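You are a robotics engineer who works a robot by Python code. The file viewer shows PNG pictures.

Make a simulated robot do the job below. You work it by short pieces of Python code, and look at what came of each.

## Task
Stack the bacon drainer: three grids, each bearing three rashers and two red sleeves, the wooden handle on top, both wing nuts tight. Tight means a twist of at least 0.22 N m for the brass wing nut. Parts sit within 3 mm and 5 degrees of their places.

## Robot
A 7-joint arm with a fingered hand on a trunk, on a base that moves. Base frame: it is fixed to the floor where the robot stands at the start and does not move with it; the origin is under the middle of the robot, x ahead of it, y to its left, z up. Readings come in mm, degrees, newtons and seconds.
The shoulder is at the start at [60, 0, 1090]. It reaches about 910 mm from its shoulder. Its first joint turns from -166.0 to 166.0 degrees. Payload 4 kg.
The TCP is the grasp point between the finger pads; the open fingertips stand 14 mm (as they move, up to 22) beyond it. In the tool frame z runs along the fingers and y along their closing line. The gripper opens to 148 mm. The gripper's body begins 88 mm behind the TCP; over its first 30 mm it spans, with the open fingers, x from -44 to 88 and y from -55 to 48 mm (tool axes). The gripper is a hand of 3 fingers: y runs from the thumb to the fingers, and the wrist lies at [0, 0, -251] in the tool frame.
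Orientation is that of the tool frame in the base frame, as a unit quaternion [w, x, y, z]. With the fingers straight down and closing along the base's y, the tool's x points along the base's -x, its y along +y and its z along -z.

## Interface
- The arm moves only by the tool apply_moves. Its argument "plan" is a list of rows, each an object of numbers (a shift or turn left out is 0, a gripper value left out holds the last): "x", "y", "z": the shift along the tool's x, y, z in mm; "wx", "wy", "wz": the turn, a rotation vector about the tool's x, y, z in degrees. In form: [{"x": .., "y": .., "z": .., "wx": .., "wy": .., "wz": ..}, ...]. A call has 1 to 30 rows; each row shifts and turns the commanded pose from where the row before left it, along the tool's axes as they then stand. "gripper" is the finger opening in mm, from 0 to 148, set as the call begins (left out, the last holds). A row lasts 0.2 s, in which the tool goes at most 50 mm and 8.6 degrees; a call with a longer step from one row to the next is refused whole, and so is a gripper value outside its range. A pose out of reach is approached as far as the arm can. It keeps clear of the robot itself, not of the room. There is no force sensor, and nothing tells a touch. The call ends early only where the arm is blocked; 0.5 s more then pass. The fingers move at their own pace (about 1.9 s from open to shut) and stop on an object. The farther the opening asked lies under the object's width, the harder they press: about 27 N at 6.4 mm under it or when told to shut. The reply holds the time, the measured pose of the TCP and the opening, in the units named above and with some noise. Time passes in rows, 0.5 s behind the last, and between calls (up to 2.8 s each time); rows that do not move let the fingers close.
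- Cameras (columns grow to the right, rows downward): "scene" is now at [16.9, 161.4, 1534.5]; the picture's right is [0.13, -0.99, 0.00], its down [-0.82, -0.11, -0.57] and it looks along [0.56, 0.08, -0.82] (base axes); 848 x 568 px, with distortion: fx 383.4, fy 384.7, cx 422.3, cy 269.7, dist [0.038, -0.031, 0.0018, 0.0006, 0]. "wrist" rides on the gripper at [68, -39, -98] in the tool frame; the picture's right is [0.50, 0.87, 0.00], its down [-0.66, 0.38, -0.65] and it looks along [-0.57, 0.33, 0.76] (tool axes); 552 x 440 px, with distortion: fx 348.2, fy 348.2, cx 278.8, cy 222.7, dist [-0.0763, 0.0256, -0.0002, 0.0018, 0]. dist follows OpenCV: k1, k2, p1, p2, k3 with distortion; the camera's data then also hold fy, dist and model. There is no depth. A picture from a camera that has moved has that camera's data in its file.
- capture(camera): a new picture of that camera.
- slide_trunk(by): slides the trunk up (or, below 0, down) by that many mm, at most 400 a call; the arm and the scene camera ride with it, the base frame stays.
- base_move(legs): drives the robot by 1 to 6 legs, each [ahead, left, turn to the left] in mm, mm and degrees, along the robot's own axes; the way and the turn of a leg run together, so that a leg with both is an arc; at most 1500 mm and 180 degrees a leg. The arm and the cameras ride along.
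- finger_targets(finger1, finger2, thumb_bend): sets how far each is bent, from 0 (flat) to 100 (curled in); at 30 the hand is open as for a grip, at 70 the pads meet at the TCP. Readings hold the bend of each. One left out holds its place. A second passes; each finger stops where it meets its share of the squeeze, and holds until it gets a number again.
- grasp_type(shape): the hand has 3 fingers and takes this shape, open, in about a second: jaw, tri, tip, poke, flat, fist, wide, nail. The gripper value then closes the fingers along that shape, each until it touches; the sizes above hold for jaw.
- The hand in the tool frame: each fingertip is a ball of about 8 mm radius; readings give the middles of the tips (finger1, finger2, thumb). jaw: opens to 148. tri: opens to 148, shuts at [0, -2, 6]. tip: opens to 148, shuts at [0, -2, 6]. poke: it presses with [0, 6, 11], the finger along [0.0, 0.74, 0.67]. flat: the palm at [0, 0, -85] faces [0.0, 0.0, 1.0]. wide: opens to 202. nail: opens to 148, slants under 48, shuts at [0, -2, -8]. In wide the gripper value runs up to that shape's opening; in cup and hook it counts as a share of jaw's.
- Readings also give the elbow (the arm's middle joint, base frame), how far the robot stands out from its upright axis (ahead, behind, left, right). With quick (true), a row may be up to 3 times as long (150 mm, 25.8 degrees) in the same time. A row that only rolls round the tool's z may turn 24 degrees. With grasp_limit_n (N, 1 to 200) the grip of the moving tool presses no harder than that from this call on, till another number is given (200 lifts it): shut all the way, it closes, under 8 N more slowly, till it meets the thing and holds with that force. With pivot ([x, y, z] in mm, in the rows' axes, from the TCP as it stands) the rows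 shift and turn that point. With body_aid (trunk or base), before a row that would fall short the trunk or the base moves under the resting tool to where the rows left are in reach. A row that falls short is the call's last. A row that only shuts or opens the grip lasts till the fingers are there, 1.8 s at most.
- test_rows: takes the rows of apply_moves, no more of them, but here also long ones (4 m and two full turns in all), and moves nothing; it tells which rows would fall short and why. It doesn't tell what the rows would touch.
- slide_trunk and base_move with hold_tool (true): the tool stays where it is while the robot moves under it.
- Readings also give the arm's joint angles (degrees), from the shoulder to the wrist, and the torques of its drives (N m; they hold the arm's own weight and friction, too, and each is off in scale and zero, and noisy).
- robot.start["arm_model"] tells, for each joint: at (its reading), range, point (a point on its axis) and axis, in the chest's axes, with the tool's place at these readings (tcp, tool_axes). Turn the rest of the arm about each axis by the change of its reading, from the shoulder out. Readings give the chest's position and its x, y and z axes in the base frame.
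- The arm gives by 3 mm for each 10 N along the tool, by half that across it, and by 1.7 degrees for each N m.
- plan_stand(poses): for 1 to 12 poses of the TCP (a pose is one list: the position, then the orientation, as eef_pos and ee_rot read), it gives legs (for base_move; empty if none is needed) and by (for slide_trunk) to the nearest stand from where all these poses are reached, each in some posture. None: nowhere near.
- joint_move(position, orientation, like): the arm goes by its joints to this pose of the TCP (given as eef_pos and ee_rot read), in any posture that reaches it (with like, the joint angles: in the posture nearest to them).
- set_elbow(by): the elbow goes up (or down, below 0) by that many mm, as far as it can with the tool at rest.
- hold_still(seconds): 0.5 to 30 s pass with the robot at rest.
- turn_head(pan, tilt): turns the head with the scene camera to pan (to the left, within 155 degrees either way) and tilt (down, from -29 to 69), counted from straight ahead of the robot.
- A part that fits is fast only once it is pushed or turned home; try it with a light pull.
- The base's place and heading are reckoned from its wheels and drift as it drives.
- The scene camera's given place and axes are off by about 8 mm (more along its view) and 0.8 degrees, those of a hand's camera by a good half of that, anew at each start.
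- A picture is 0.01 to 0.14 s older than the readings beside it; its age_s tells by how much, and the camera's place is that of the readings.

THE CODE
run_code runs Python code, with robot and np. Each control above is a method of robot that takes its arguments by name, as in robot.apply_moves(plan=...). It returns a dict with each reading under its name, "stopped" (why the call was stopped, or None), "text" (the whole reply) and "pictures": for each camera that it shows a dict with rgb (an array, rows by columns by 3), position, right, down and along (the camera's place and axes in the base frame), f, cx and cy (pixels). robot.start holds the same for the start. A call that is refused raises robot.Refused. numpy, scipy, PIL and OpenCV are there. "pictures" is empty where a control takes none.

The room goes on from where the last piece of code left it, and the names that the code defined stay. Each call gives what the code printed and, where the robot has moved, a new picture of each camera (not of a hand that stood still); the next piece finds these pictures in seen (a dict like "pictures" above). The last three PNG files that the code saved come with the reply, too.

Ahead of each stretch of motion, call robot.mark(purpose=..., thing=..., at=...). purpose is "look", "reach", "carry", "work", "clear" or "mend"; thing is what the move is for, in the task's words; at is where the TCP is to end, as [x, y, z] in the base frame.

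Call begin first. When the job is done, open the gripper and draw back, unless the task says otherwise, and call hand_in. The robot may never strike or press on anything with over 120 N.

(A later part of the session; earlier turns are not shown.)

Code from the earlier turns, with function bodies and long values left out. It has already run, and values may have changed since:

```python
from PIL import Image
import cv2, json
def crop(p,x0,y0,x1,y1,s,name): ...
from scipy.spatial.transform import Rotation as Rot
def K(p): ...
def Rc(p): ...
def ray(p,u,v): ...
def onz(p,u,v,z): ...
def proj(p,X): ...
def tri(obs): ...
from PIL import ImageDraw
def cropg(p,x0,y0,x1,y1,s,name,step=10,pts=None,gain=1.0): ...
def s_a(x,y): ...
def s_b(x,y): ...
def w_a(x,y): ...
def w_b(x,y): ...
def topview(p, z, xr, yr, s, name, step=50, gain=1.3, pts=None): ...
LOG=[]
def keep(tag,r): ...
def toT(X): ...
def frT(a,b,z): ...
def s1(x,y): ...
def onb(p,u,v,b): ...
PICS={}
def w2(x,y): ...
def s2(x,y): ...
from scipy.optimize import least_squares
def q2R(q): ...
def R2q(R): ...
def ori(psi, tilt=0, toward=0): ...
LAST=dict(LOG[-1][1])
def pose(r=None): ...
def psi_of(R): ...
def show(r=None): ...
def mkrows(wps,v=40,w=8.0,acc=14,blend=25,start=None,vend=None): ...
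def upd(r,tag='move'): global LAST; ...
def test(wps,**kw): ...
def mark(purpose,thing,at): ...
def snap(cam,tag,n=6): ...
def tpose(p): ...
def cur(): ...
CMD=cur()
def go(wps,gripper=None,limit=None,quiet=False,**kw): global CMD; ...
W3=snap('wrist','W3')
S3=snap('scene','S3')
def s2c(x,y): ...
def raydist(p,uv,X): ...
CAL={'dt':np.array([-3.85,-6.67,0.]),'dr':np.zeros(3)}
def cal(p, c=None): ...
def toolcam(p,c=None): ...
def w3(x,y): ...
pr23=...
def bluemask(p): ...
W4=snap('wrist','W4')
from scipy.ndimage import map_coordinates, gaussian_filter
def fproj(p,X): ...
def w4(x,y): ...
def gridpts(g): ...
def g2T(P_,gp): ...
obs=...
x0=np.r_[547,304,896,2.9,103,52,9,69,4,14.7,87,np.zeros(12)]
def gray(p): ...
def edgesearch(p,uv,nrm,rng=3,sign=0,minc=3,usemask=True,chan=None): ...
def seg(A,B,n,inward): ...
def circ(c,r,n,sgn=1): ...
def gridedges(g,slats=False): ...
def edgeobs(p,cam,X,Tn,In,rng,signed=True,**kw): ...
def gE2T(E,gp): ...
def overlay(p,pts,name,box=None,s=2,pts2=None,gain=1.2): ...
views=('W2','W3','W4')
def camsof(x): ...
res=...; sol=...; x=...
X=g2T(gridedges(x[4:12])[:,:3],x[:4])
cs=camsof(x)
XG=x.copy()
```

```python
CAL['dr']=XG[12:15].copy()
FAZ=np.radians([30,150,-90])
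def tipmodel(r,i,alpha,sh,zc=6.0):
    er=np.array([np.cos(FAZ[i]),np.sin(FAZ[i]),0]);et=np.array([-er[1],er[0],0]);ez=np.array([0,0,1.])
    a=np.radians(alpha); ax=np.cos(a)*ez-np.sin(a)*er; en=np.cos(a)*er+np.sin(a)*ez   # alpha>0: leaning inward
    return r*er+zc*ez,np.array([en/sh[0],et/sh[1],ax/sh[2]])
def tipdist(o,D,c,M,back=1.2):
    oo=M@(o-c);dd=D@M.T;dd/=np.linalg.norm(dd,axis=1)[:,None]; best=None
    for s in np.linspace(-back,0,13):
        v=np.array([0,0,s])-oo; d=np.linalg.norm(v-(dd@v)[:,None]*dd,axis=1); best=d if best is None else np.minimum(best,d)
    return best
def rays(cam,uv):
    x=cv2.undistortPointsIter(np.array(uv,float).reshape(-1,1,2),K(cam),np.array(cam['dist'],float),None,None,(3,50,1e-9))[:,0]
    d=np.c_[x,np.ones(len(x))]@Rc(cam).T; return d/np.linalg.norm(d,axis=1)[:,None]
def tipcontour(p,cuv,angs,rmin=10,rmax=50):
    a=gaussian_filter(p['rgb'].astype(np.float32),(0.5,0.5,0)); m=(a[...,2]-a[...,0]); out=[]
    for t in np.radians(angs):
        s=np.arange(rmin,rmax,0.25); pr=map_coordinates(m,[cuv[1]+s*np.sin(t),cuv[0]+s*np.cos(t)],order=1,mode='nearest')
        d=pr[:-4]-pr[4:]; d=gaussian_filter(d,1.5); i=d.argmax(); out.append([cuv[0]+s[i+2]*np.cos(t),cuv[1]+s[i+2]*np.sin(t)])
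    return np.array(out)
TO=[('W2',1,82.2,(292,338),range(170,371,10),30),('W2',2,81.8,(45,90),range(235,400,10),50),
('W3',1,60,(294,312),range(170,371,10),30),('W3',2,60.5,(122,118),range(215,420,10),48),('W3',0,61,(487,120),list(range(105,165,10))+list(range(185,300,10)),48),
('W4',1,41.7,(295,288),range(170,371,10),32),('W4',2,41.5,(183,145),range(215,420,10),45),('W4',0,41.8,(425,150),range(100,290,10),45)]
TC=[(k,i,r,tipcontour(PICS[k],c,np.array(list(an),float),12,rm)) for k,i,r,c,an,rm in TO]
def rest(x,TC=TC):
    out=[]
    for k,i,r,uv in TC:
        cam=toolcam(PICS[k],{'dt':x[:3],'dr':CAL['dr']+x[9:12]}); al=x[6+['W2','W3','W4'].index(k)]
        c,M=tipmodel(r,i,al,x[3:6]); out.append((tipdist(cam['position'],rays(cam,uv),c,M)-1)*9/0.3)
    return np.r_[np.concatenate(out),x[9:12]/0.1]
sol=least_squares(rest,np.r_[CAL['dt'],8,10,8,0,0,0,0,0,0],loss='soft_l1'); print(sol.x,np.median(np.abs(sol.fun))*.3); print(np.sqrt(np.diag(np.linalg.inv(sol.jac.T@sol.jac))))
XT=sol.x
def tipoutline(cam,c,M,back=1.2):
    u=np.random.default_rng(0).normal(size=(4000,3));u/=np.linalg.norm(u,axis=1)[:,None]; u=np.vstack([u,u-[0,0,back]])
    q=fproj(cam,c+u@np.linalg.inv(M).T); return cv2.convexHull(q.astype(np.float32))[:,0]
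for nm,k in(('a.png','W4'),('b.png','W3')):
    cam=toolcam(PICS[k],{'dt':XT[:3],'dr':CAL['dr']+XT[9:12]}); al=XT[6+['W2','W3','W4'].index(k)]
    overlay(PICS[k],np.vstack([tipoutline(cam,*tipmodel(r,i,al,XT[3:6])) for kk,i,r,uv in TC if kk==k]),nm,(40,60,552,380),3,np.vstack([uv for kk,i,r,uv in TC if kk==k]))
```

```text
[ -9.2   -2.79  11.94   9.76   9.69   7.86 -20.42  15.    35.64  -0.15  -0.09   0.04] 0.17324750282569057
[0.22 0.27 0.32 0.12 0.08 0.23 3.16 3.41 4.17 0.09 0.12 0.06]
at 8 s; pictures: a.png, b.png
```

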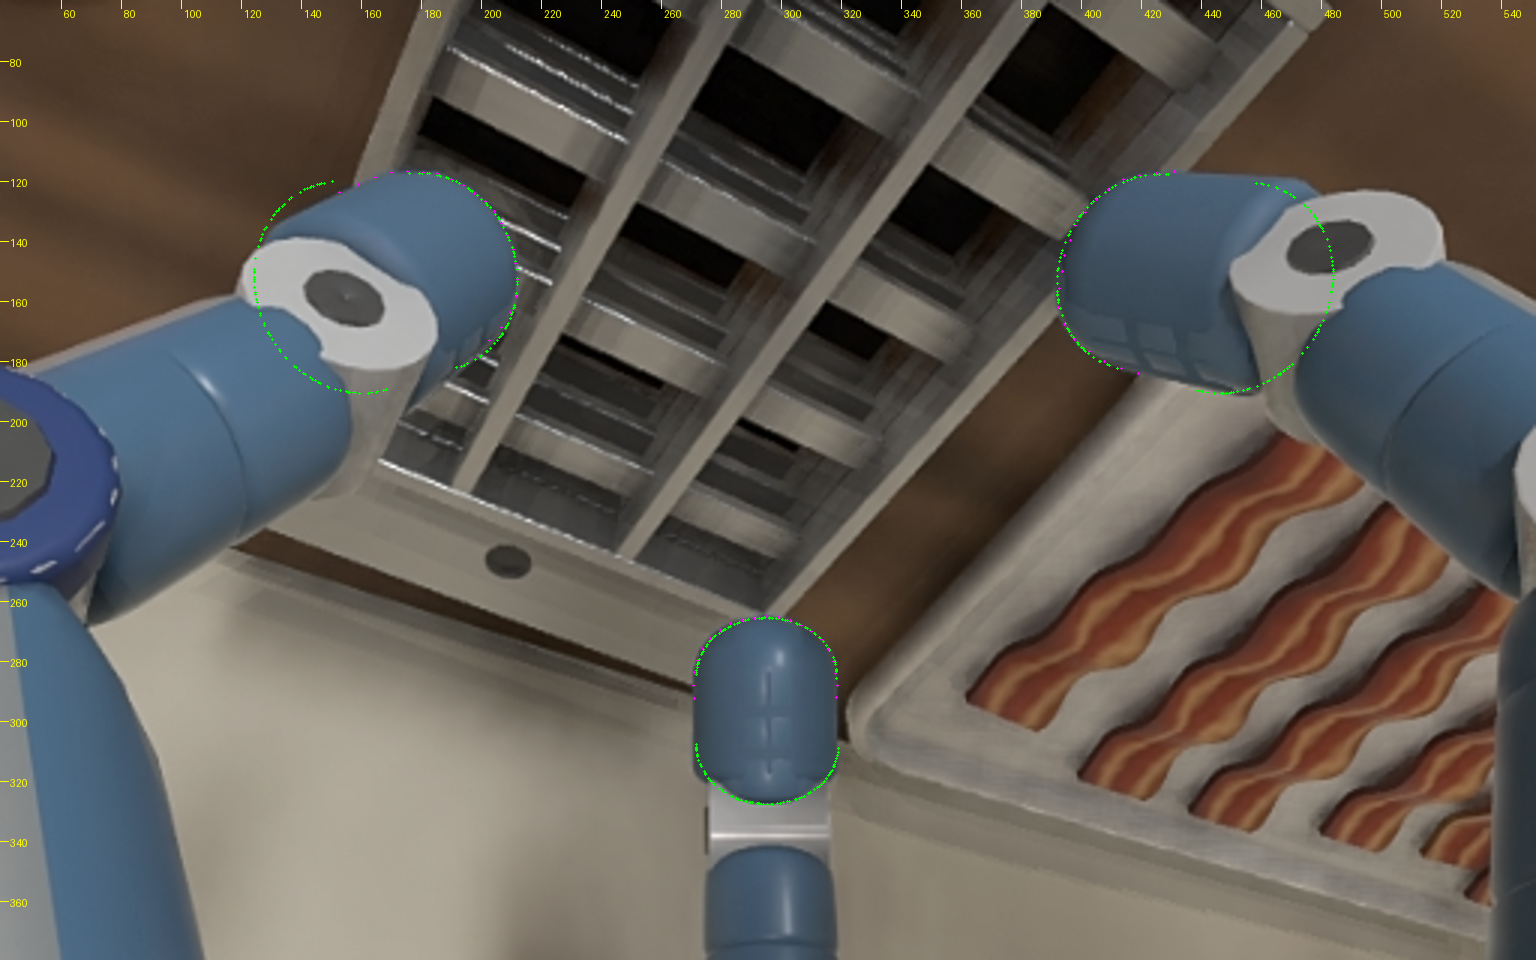

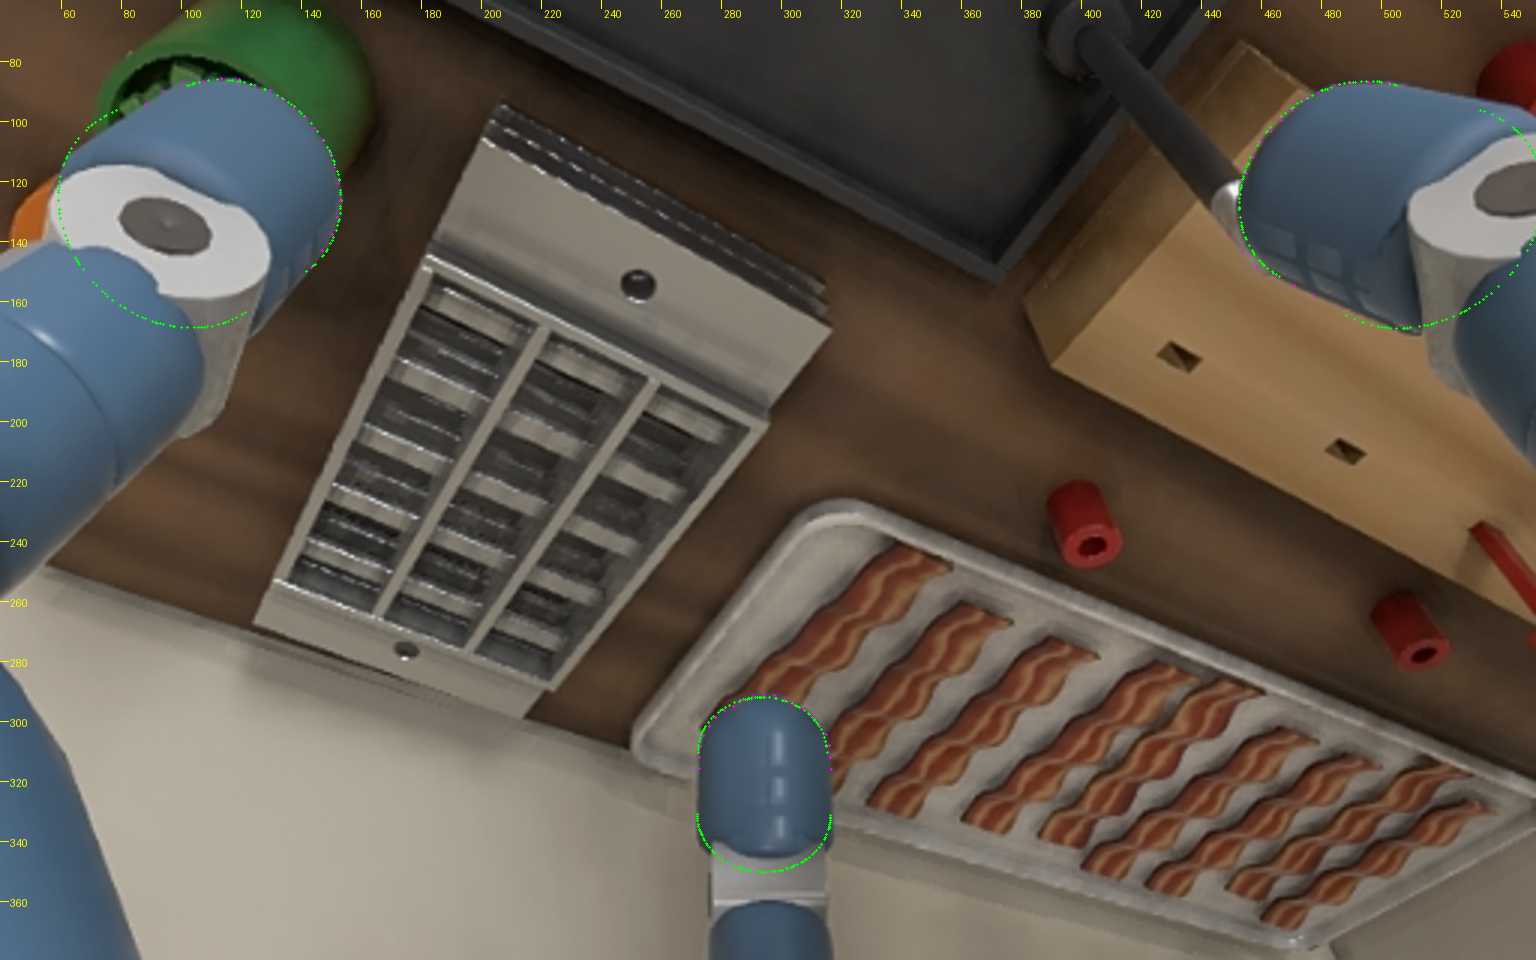

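```python
def rest2(x,fix=None):
    out=[]
    for k,i,r,uv in TC:
        cam=toolcam(PICS[k],{'dt':x[:3],'dr':CAL['dr']+x[9:12]}); al=x[6+['W2','W3','W4'].index(k)]
        c,M=tipmodel(r,i,al,x[3:6]); c=c+x[12]*M[0]*x[3]+x[13]*M[2]*x[5]
        out.append((tipdist(cam['position'],rays(cam,uv),c,M)-1)*9/0.3)
    return np.r_[np.concatenate(out),x[9:12]/0.1,x[12:14]/3,(x[12]-fix[0])*100 if fix else 0,(x[13]-fix[1])*100 if fix else 0]
for fix in(None,(0,0),(1.7,0),(0,-3),(1.7,-3),(0,-6)):
    sol=least_squares(rest2,np.r_[XT,0,0],loss='soft_l1',args=(fix,)); print(fix,sol.x,'cost %.1f'%sol.cost)
S4=snap('scene','S4')
cropg(S4,435,165,505,265,12,'a.png',10,gain=1.3)
cropg(S3,470,170,560,290,10,'b.png',10,gain=1.3)
```

```text
None [ -8.49  -3.52   9.54  10.03  10.03   9.31 -12.17  13.93  23.57  -0.1   -0.02   0.03   0.66  -2.18] cost 30.3
(0, 0) [ -9.2   -2.79  11.94   9.76   9.69   7.86 -20.42  15.    35.62  -0.15  -0.09   0.04   0.    -0.  ] cost 47.7
(1.7, 0) [ -7.41  -4.12   9.84  10.09   9.98   7.73 -17.89  12.85  23.43  -0.3   -0.06  -0.01   1.7   -0.  ] cost 38.4
(0, -3) [-8.89 -3.24  9.22  9.97  9.98  9.41 -5.45 15.46 24.24 -0.06 -0.02  0.05  0.   -3.  ] cost 31.4
(1.7, -3) [-7.27 -4.43  7.29 10.28 10.26  9.73 -0.87 14.6  18.29 -0.12 -0.01  0.02  1.7  -3.  ] cost 34.2
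(0, -6) [-8.07 -3.85  5.19 10.14 10.14  9.77  7.06 16.52 19.18 -0.06 -0.01  0.05 -0.   -6.  ] cost 33.9
at 8 s; pictures: a.png, b.png
```

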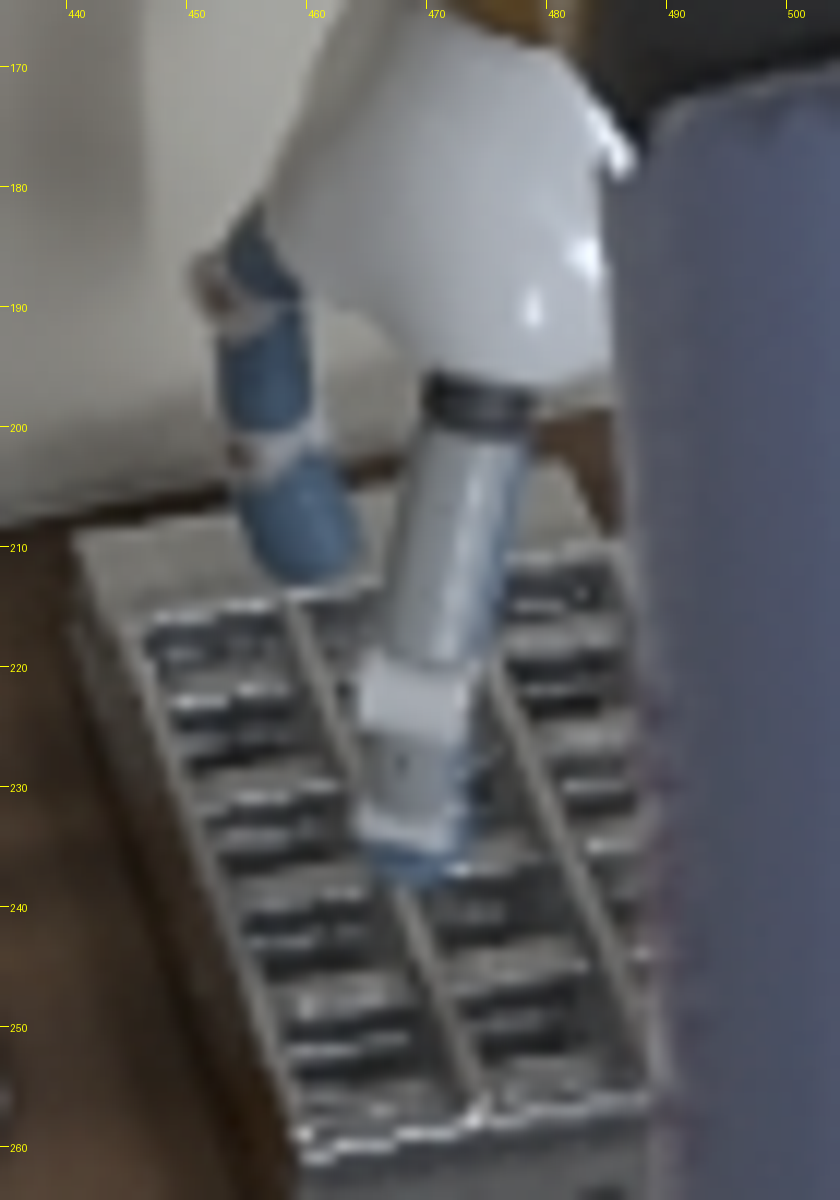

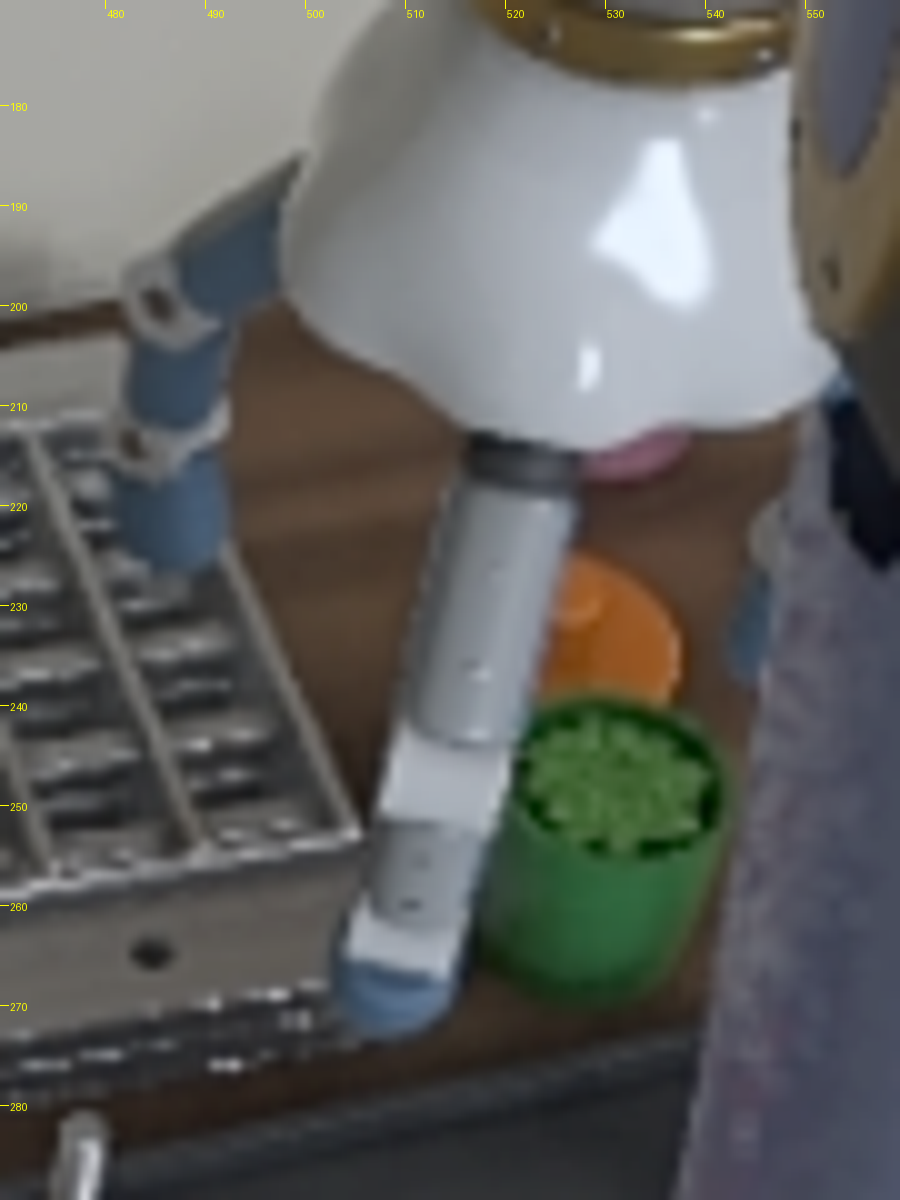

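```python
CAL['dt']=np.array([-8.5,-3.5,9.5]); CAL['dr']=XG[12:15]+np.array([-0.1,-0.02,0.03])
GD=np.array([104,53,8,72,4,15,88,4.5])
def fitgrid(keys,gp,rngs=(3,2,1.5),free=False,dpw=0.5):
    x=np.r_[gp,np.zeros(3*len(keys))]; E=gridedges(GD)
    def cams(x):
        out=[]
        for i,k in enumerate(keys):
            q=cal(PICS[k]); q['position']=q['position']+x[4+3*i:7+3*i]; out.append(q)
        return out
    for rng in rngs:
        X,Tn,In=gE2T(E,x[:4]); O_=[edgeobs(PICS[k],c,X,Tn,In,rng) for k,c in zip(keys,cams(x))]
        def res(x):
            X=g2T(E[:,:3],x[:4])
            return np.r_[np.concatenate([(((fproj(c,X)-q)*n).sum(1))[ok] for c,(q,n,ok) in zip(cams(x),O_)])/0.5,x[4:]/dpw]
        sol=least_squares(res,x,loss='soft_l1'); x=sol.x
    print('grid',x[:4],'dp',x[4:],'med %.2f'%(np.median(np.abs(sol.fun))*.5),len(sol.fun)); return x[:4],cams(x)
G1,cs=fitgrid(('W2','W3','W4'),np.array([542.3,309.8,885.3,2.87]))
def localview(p,cam,gp,z,ur,wr,s,name,gain=1.3,step=10):
    us=np.arange(ur[0],ur[1],1/s);ws=np.arange(wr[0],wr[1],1/s);Wg,Ug=np.meshgrid(ws,us,indexing='ij')
    q=fproj(cam,g2T(np.stack([Ug,Wg,np.full_like(Ug,z)],-1).reshape(-1,3),gp))
    a=cv2.remap(p['rgb'],q[:,0].reshape(Ug.shape).astype(np.float32),q[:,1].reshape(Ug.shape).astype(np.float32),cv2.INTER_CUBIC)
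    im=Image.fromarray((255*(a/255.)**(1/gain)).astype(np.uint8)); d=ImageDraw.Draw(im)
    for u in range(int(np.ceil(ur[0]/step)*step),int(ur[1]),step): X=(u-ur[0])*s; d.line([X,0,X,8],fill=(255,255,0)); d.text((X+2,8),str(u),fill=(255,255,0))
    for w in range(int(np.ceil(wr[0]/step)*step),int(wr[1]),step): Y=(w-wr[0])*s; d.line([0,Y,8,Y],fill=(255,255,0)); d.text((10,Y-4),str(w),fill=(255,255,0))
    if name: im.save(name)
    return im
def vstack(ims,name):
    o=Image.new('RGB',(max(i.width for i in ims),sum(i.height for i in ims)));y=0
    for i in ims: o.paste(i,(0,y));y+=i.height
    o.save(name)
vstack([localview(PICS[k],c,G1,0,(-110,110),(-60,60),5,None) for k,c in list(zip(('W2','W3','W4'),cs))[1:]],'a.png')
```

```text
grid [542.21 310.01 885.69   2.89] dp [ 0.29  0.02 -0.12 -0.77  0.36  0.14  0.18 -0.4  -0.02] med 0.13 882
at 8 s; pictures: a.png
```

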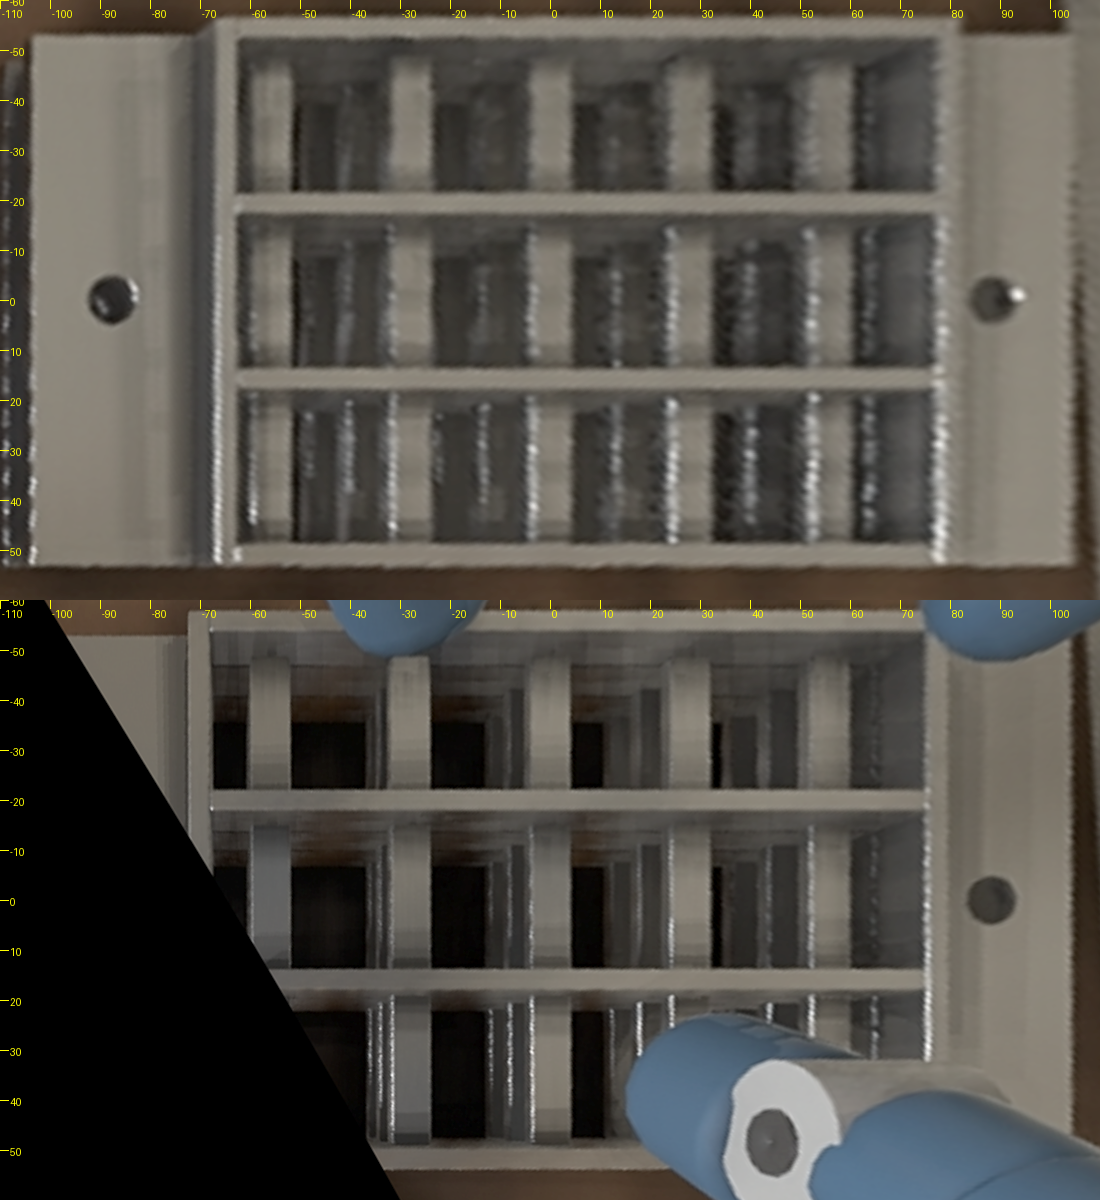

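```python
tg=g2T((14,-10.2,12.8),G1)[0]-np.array([0.4,-0.4,0]); print(tg)
mark('reach','the first grid',tg)
r=go([(tg+[0,0,24],ori(2.9),25),(tg,ori(2.9),10)],blend=15)
W5=snap('wrist','W5'); W5['tp']=tpose(W5)
g,cs=fitgrid(('W5',),G1,dpw=0.01)
overlay(W5,fproj(cs[0],g2T(gridedges(GD)[:,:3],g)),'a.png',(60,40,552,400),3)
```

```text
[532.33 324.91 898.49]
t 9.4 T [534.15 327.45 902.  ] psi 3.03 zax [-0.0023, 0.0105, -0.9999] gap 68.2 stop None
   q [10.8, 45.1, -4.6, 78.8, 4.2, 55.7, -103.8] tq [0.99, -14.51, -0.02, -2.83, -0.28, 0.16, -0.04] elbow [ 452.88   48.03 1301.1 ] tips [[36.3, 20.7, 6.6], [-36.2, 20.5, 5.1], [0.0, -41.5, 5.1]]
   rows 5 camTCP [535.28 326.58 901.84] err [2.95 1.67 3.35] rot err [ 0.65  0.22 -0.01]
grid [542.67 307.6  887.26   2.86] dp [-0.  0.  0.] med 0.24 133
at 9 s; pictures: scene, wrist, a.png
```

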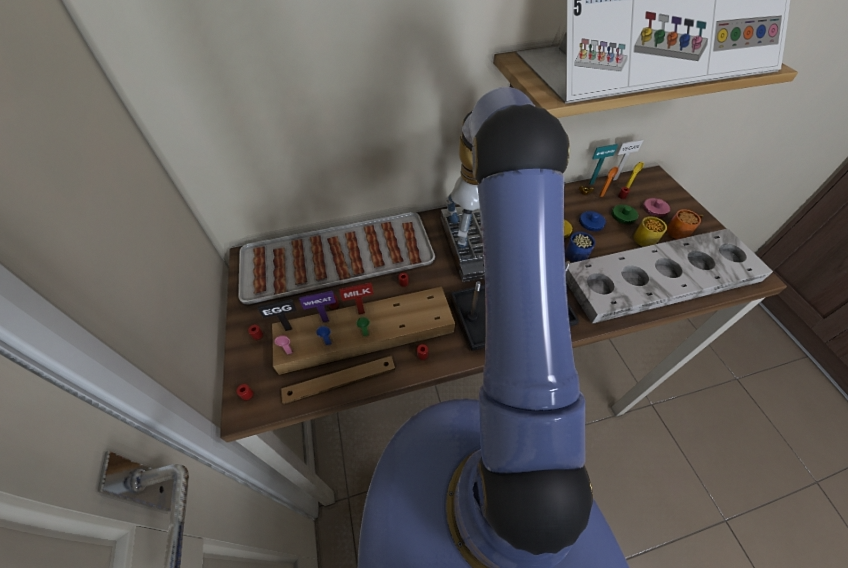

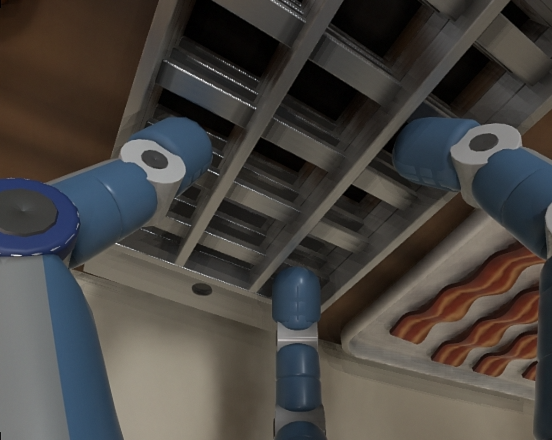

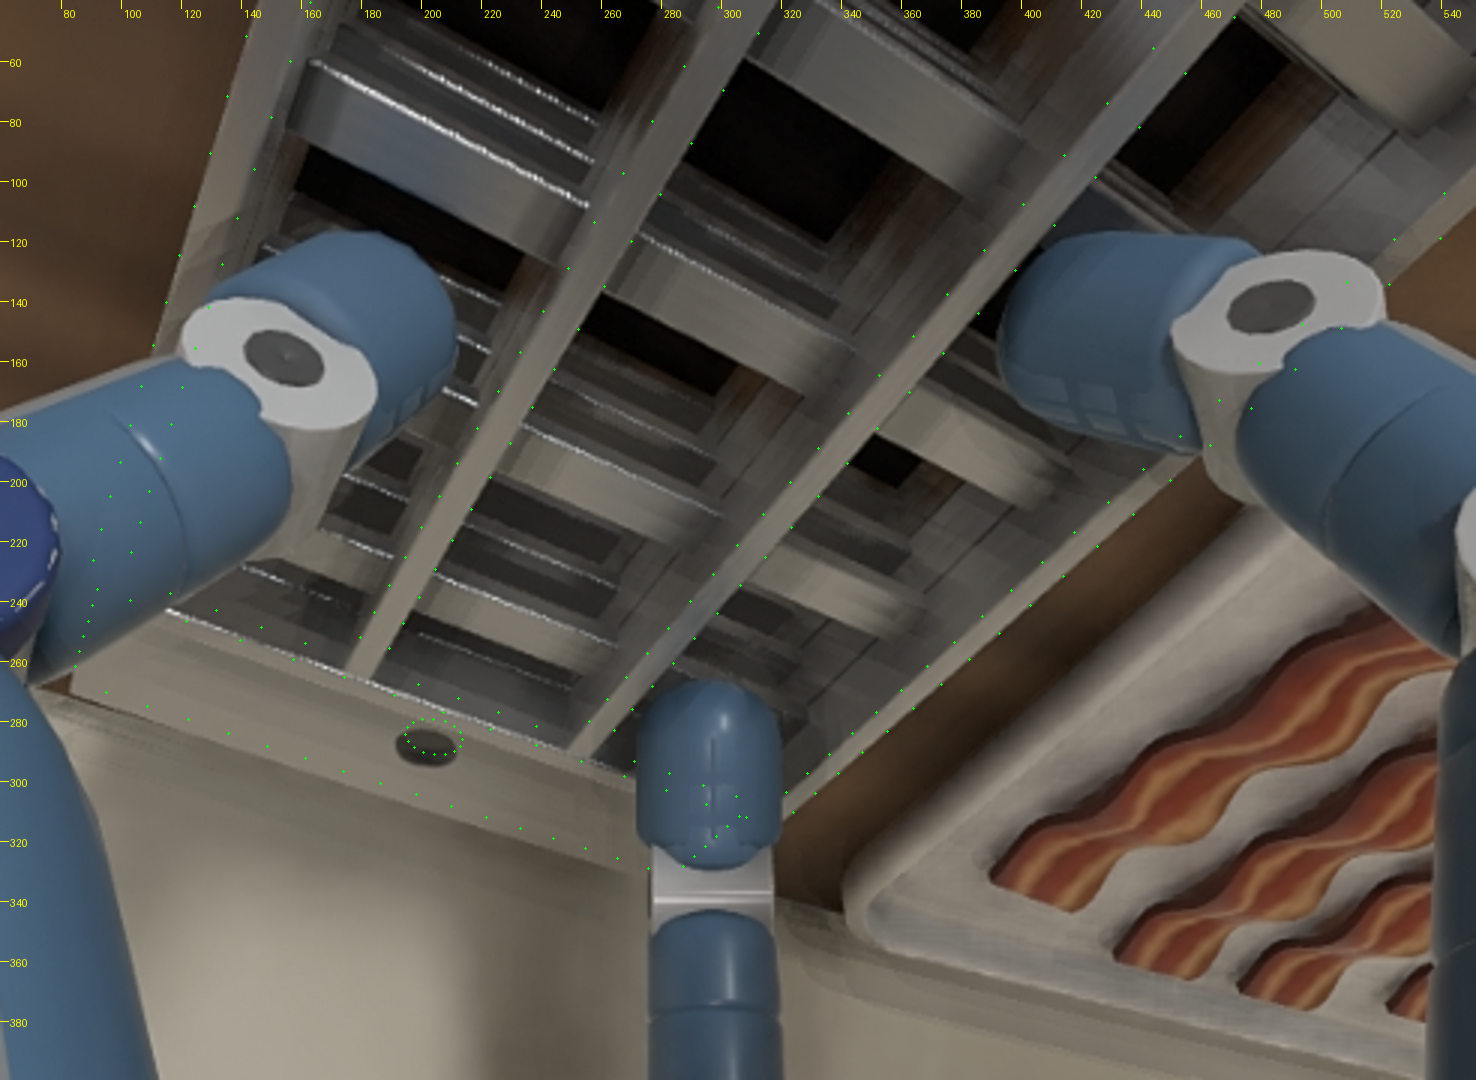

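```python
def fit6(p,cam,Xl,Tl,Il,pose0,rngs=(8,5,3,2,1.5),prior=None,signed=True,**kw):
    # rigid model (local points) -> pose (t, R) in the frame of cam
    t,R=pose0; t0,Rp=pose0
    for rng in rngs:
        q,n,ok=edgeobs(p,cam,Xl@R.T+t,Tl@R.T,Il@R.T,rng,signed,**kw)
        def res(x):
            Rn=Rot.from_rotvec(np.radians(x[3:])).as_matrix()@R
            e=(((fproj(cam,Xl@Rn.T+t+x[:3])-q)*n).sum(1))[ok]/max(0.4,rng/5)
            if prior is not None: e=np.r_[e,np.r_[t+x[:3]-t0,np.degrees(Rot.from_matrix(Rn@Rp.T).as_rotvec())]/prior]
            return e
        sol=least_squares(res,np.zeros(6),loss='cauchy'); t=t+sol.x[:3]; R=Rot.from_rotvec(np.radians(sol.x[3:])).as_matrix()@R
    sd=np.sqrt(np.diag(np.linalg.inv(sol.jac.T@sol.jac)))
    return t,R,dict(med=float(np.median(np.abs(sol.fun))*.4),n=int(ok.sum()),sd=sd)
GE=gridedges(GD); GE[:,1]*=-1; GE[:,4]*=-1; GE[:,7]*=-1     # right-handed local frame: x=u, y=-w
def yawR(y): return Rot.from_euler('z',90-y,degrees=True).as_matrix()
def gridfit6(p,pose0,cam=None,**kw): return fit6(p,cam or cal(p),GE[:,:3],GE[:,3:6],GE[:,6:9],pose0,**kw)
t,R,info=gridfit6(W5,(G1[:3]+[0.3,0.8,1.0],yawR(G1[3]))); print(t,np.degrees(Rot.from_matrix(R@yawR(G1[3]).T).as_rotvec()),info)
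tp,Rt=W5['tp']
for tip in LAST['fingertips']: print('tip in grid frame',R.T@(tp+Rt@np.array(tip)-t))
overlay(W5,fproj(cal(W5),GE[:,:3]@R.T+t),'a.png',(60,40,552,400),3)
cropg(W5,230,220,370,360,8,'b.png',10,gain=1.5)
```

```text
[542.82 310.63 887.21] [ 0.14  0.09 -0.01] {'med': 0.2648903126360056, 'n': 171, 'sd': array([0.02, 0.21, 0.06, 0.09, 0.08, 0.05])}
tip in grid frame [-20.66  29.09   7.71]
tip in grid frame [51.83 28.87  9.85]
tip in grid frame [ 15.62 -33.12   9.37]
at 9 s; pictures: a.png, b.png
```

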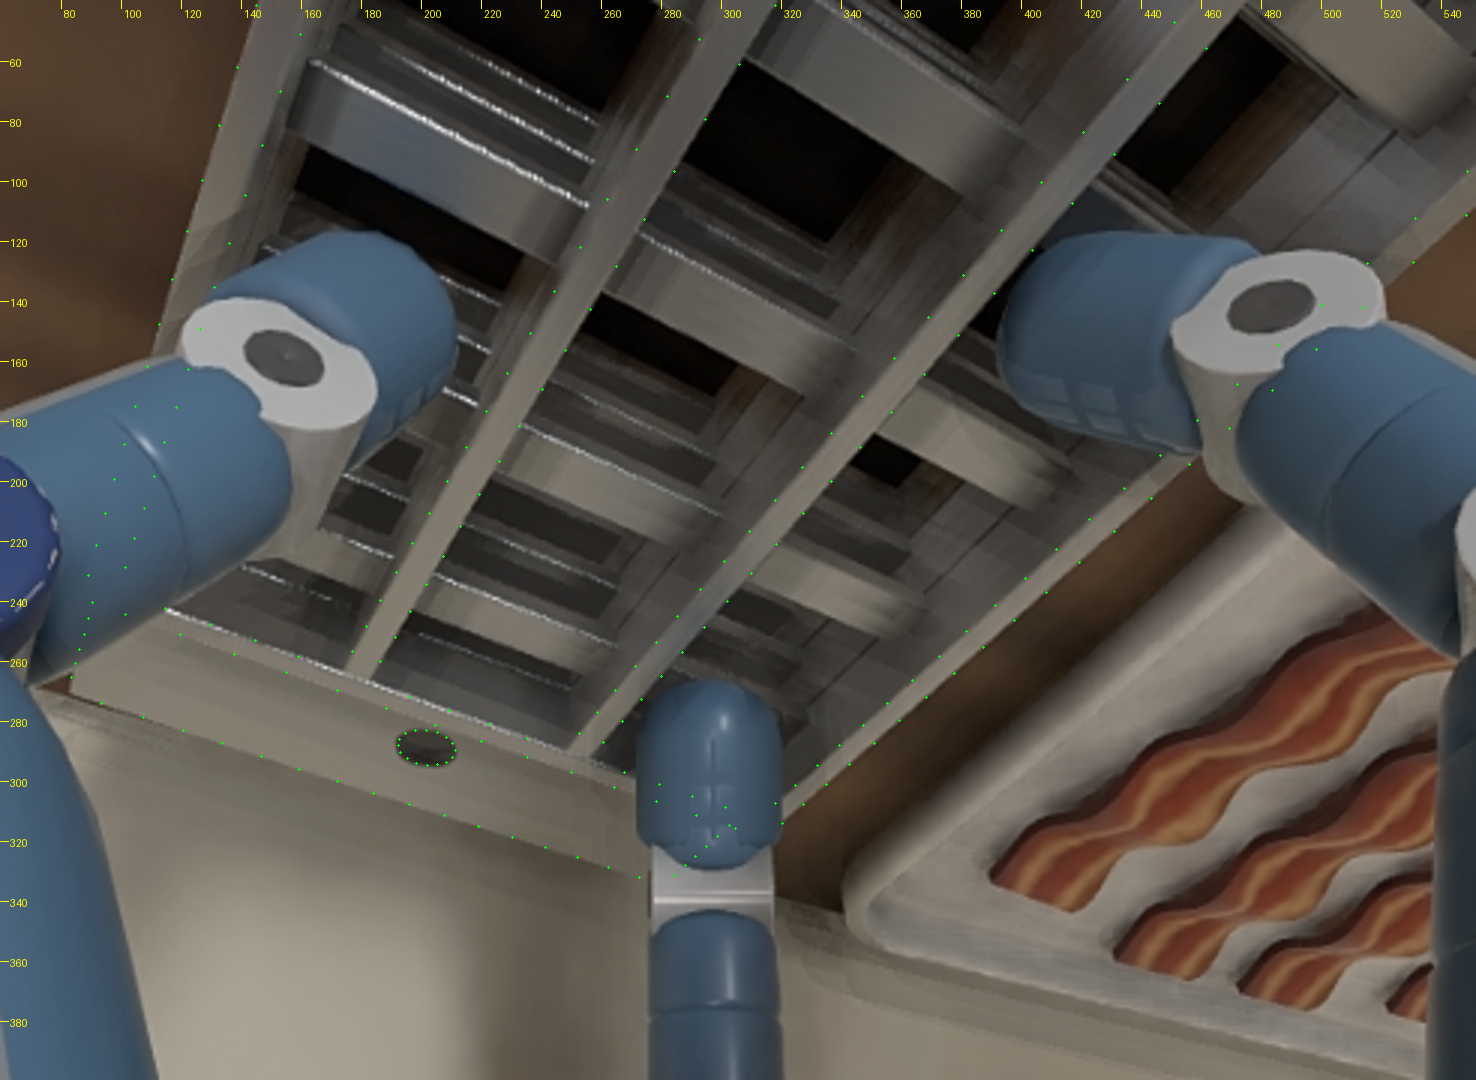

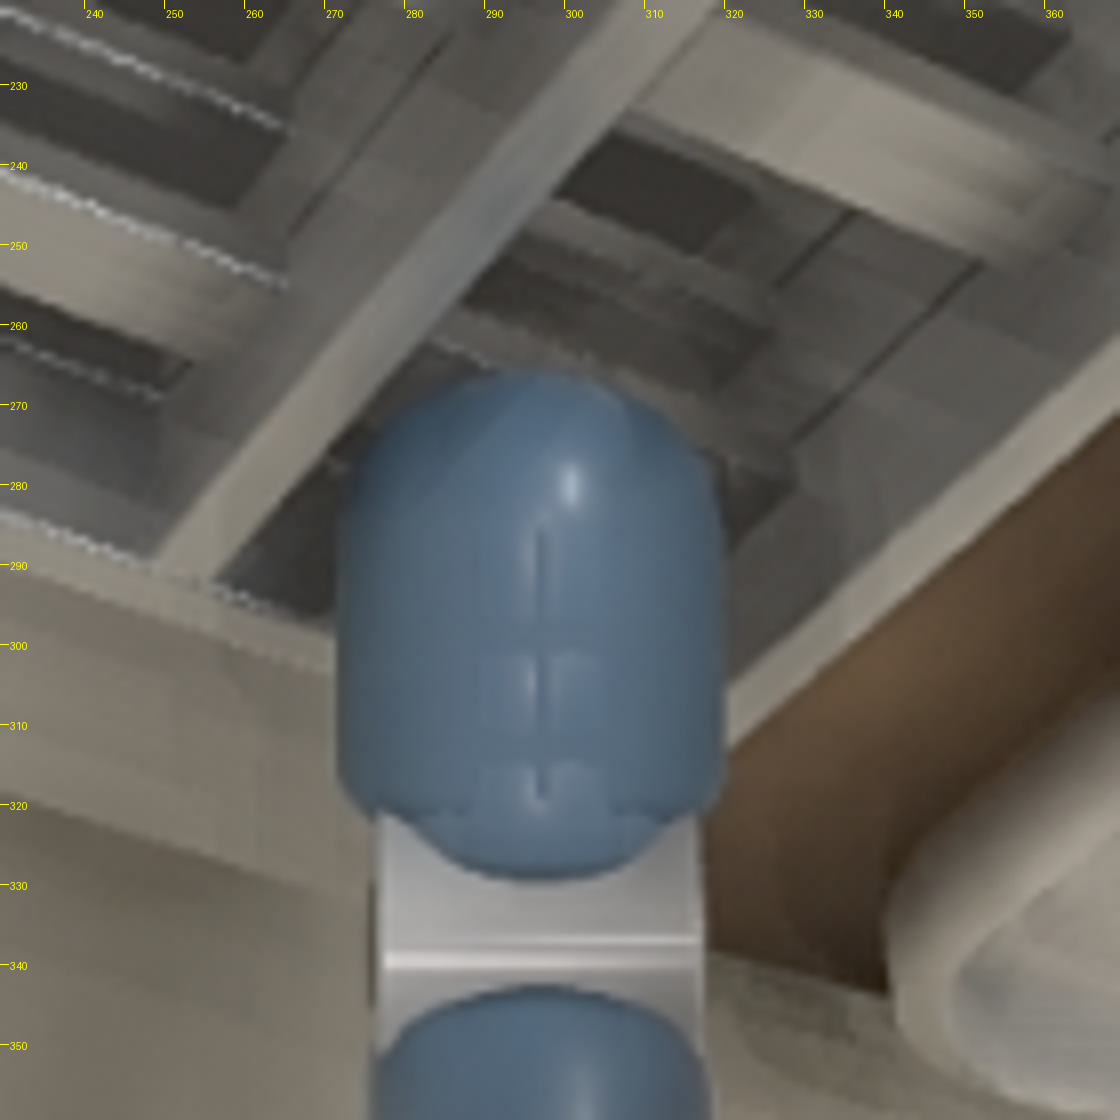

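```python
r=go([(CMD[0]+[0.6,-1.0,2.2],CMD[1],10)],blend=5)
def grip(g,limit=None,n=1):
    a={'plan':[{'x':0}]*n,'gripper':float(g)}
    if limit: a['grasp_limit_n']=limit
    r=upd(robot.apply_moves(**a)); show(); c=cur(); print('   camTCP',c[0],'err',c[0]-CMD[0],'rot err',np.degrees(Rot.from_matrix(c[1]@CMD[1].T).as_rotvec())); return r
grip(48,25,2)
W6=snap('wrist','W6'); W6['tp']=tpose(W6)
t,R,info=gridfit6(W6,(t,R)); print(t,np.degrees(Rot.from_matrix(R@yawR(G1[3]).T).as_rotvec()),info)
tp,Rt=W6['tp']
for tip in LAST['fingertips']: print('tip in grid frame',R.T@(tp+Rt@np.array(tip)-t))
overlay(W6,fproj(cal(W6),GE[:,:3]@R.T+t),'a.png',(60,40,552,400),3)
```

```text
t 9.8 T [534.46 326.01 902.4 ] psi 3.03 zax [-0.0023, 0.0105, -0.9999] gap 67.8 stop None
   q [10.9, 44.8, -4.6, 79.3, 4.2, 55.6, -103.8] tq [0.3, -15.81, -0.66, -4.24, -0.39, 0.24, 0.02] elbow [ 454.93   45.36 1299.8 ] tips [[36.3, 20.7, 6.6], [-36.9, 21.0, 5.3], [0.0, -41.5, 5.1]]
   rows 1 camTCP [535.02 325.85 903.49] err [2.09 1.94 2.8 ] rot err [ 0.71  0.18 -0.13]
t 11.1 T [535.19 325.28 900.9 ] psi 2.91 zax [0.0, 0.0, -1.0] gap 46.1 stop None
   q [10.7, 45.1, -4.7, 78.9, 4.0, 56.2, -103.7] tq [0.76, -18.44, -0.08, -5.48, -0.09, 0.14, -0.02] elbow [ 453.57   46.79 1301.4 ] tips [[8.4, 15.1, -1.4], [-10.8, 14.8, -1.6], [-0.4, -33.7, 4.9]]
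   camTCP [534.85 324.27 901.37] err [1.92 0.36 0.68] rot err [-0.04  0.03 -0.01]
[541.47 310.75 887.44] [ 0.06  0.02 -1.55] {'med': 0.19102539744491454, 'n': 160, 'sd': array([0.02, 0.08, 0.05, 0.05, 0.07, 0.04])}
tip in grid frame [ 4.18 22.53 15.34]
tip in grid frame [23.38 22.74 15.51]
tip in grid frame [ 14.27 -26.02   9.02]
at 11 s; pictures: scene, wrist, a.png
```

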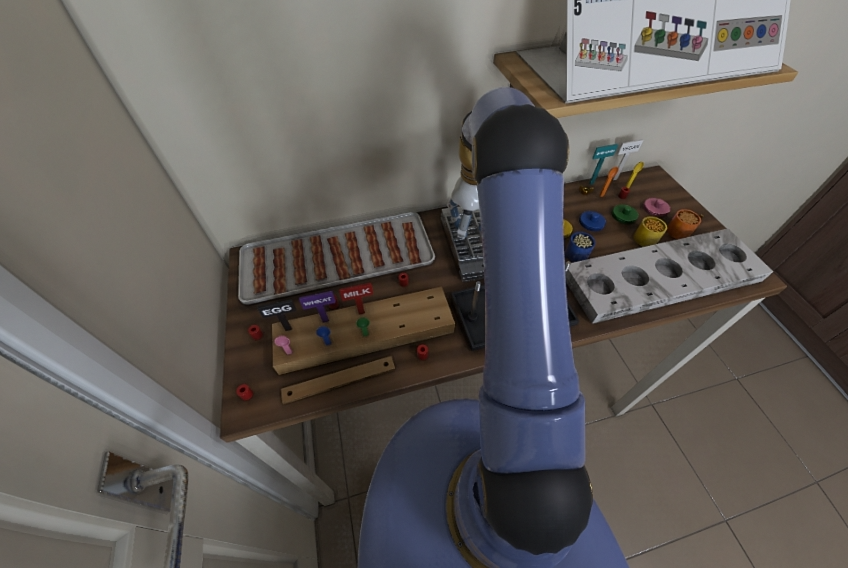

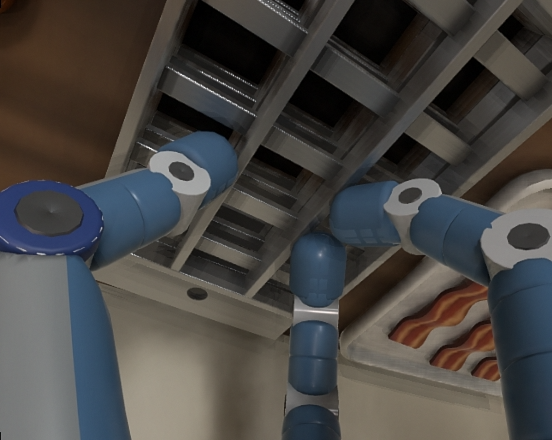

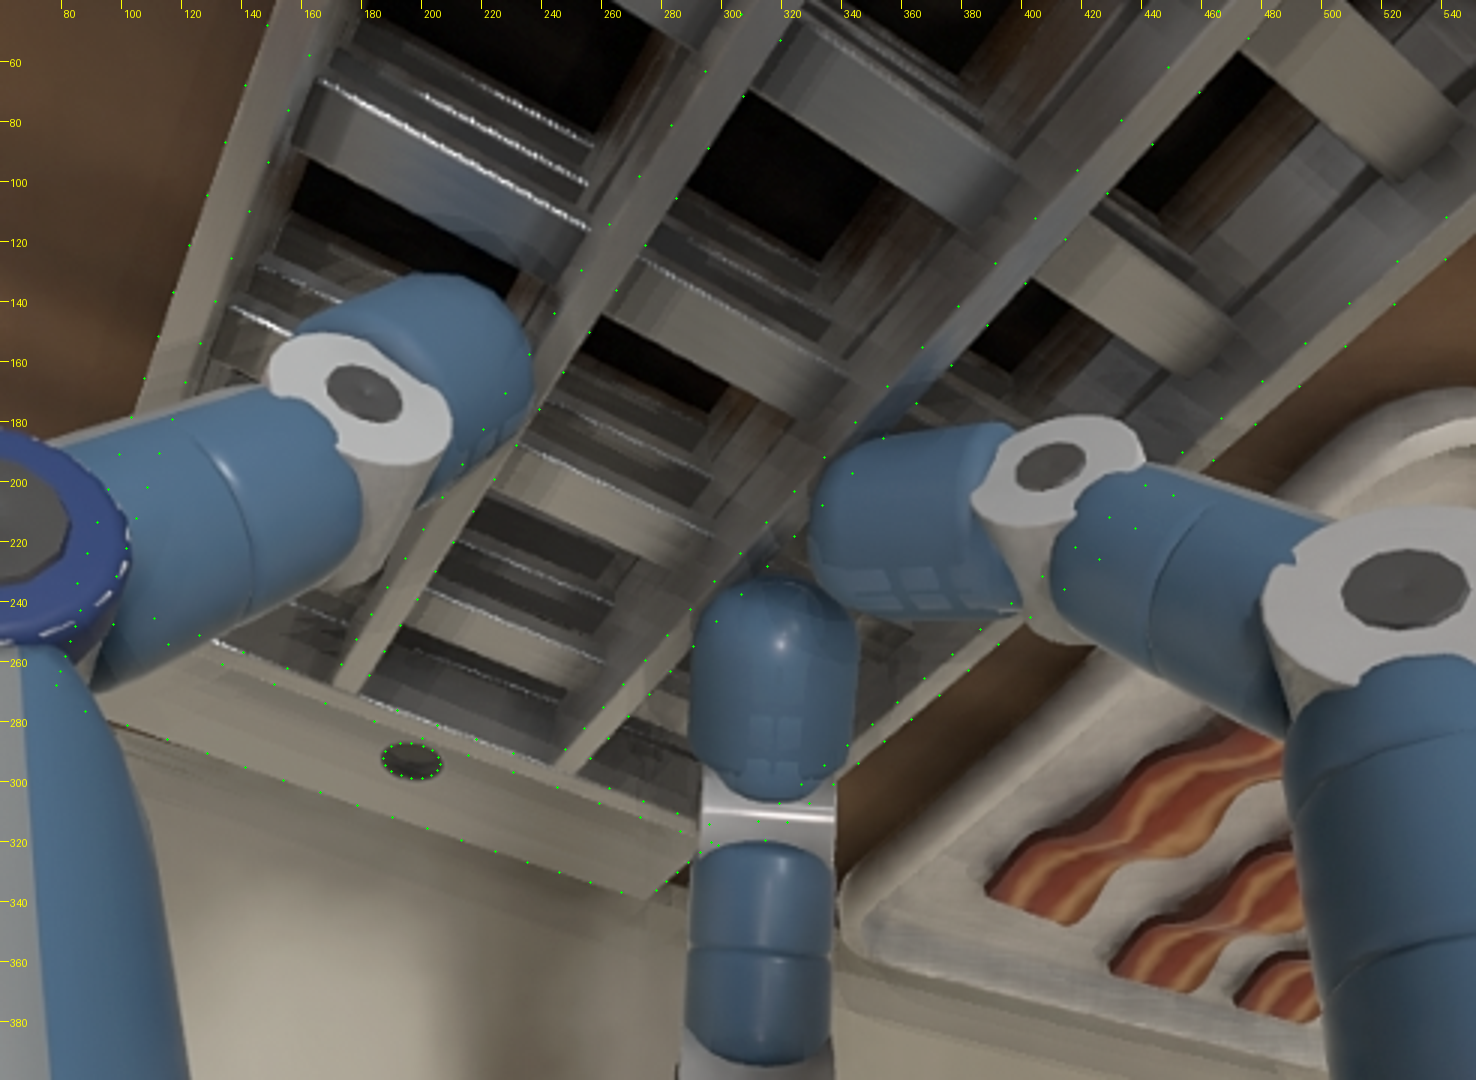

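```python
for tag,rd,_ in LOG:
    print(tag,rd['finger_gap'],rd['bend'],[round(float(np.hypot(*t[:2])),1) for t in rd['fingertips']])
print(r['text'])
```

```text
start 147.6 [30.0, 30.0, 30.0] [82.2, 82.4, 81.8]
head1 147.6 [30.0, 30.0, 30.0] [82.2, 82.4, 81.8]
base1 147.6 [30.0, 30.0, 30.0] [82.2, 82.4, 81.8]
head2 147.6 [30.0, 30.0, 30.0] [82.2, 82.4, 81.8]
move 103.7 [41.0, 42.0, 43.0] [61.0, 59.7, 60.5]
move 67.5 [52.0, 52.0, 52.0] [41.8, 41.6, 41.5]
move 68.2 [52.0, 52.0, 52.0] [41.8, 41.6, 41.5]
move 67.8 [52.0, 51.0, 52.0] [41.8, 42.5, 41.5]
move 46.1 [69.0, 68.0, 56.0] [17.3, 18.3, 33.7]
t: 9.8
eef_pos: [835.3, 58.2, 902.4]
ee_rot: [0.005, -0.113, 0.994, 0.002]
finger_gap: 67.8
shape: jaw
bend: [52.0, 51.0, 52.0]
fingertips: [[36.3, 20.7, 6.6], [-36.9, 21.0, 5.3], [0.0, -41.5, 5.1]]
joint angles: [10.9, 44.8, -4.6, 79.3, 4.2, 55.6, -103.8]
joint torques: [0.3, -15.81, -0.66, -4.24, -0.39, 0.24, 0.02]
elbow: [543.6, 57.3, 1299.8]
joints allow a turn about the tool's z of: [310.0, -100.0]
trunk travel left (down, up): [-525.0, 65.0]
robot x, y, heading: [225.8, 24.8, 15.5]
stands out: [668.0, 353.0, 321.0, 291.0]
chest position: [224.6, 22.5, 1089.4]
chest axes: [[0.963, 0.2693, 0.0004], [-0.2693, 0.963, -0.0001], [-0.0004, 0.0, 1.0]]
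head pan, tilt: [-15.0, 52.0]
at 11 s; pictures: none, as the robot has not moved
```

```python
def bend(r): return float(round(30+(82-r)/1.85,2))
def fing(r1=None,r2=None,rt=None,quiet=False):
    a={}
    if r1 is not None: a['finger1']=bend(r1)
    if r2 is not None: a['finger2']=bend(r2)
    if rt is not None: a['thumb_bend']=bend(rt)
    r=upd(robot.finger_targets(**a))
    if not quiet: show(); c=cur(); print('   bend',r['bend'],'camTCP',c[0],'err',c[0]-CMD[0],'rot err',np.degrees(Rot.from_matrix(c[1]@CMD[1].T).as_rotvec()))
    return r
def wsnap(tag,n=6): p=snap('wrist',tag,n); p['tp']=tpose(p); return p
def gridlook(tag,pose0,name='a.png',**kw):
    p=wsnap(tag); t,R,info=gridfit6(p,pose0,**kw); tp,Rt=p['tp']
    print('grid',t,'yaw %.2f'%np.degrees(np.arctan2(R[0,0],R[1,0])),'up',R[:,2].round(3).tolist(),info)
    print('  tips in grid frame',[(R.T@(tp+Rt@np.array(tip)-t)).round(1).tolist() for tip in LAST['fingertips']])
    print('  grid in tool',Rt.T@(t-tp),'axis',(Rt.T@R[:,0]).round(4).tolist(),'up',(Rt.T@R[:,2]).round(4).tolist())
    if name: overlay(p,fproj(cal(p),GE[:,:3]@R.T+t),name,(0,0,552,440),2)
    return t,R
mark('mend','the first grid',CMD[0])
fing(43,43,46)
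t,R=gridlook('W7',(t,R))
```

```text
t 12.4 T [534.49 325.38 902.8 ] psi 2.91 zax [0.0, 0.0, -1.0] gap 61.1 stop None
   q [10.6, 45.1, -4.7, 78.8, 4.0, 56.4, -103.6] tq [2.06, -16.84, -1.22, -4.96, -0.58, -0.09, -0.07] elbow [ 453.54   47.42 1302.8 ] tips [[34.3, 22.1, 6.1], [-35.5, 22.4, 6.8], [-0.4, -46.0, 5.5]]
   bend [52.0, 52.0, 50.0] camTCP [533.93 324.23 900.08] err [ 1.    0.32 -0.61] rot err [ 0.01  0.1  -0.08]
grid [543.12 310.54 884.7 ] yaw 4.94 up [0.001, -0.002, 1.0] {'med': 0.2171363338903762, 'n': 178, 'sd': array([0.02, 0.09, 0.06, 0.06, 0.07, 0.04])}
  tips in grid frame [[-22.2, 31.3, 9.3], [47.6, 34.0, 8.5], [14.8, -35.6, 9.8]]
  grid in tool [13.19 -9.91 15.35] axis [-0.9994, -0.0342, -0.0018] up [0.0017, 0.0009, -1.0]
at 12 s; pictures: scene, wrist, a.png
```

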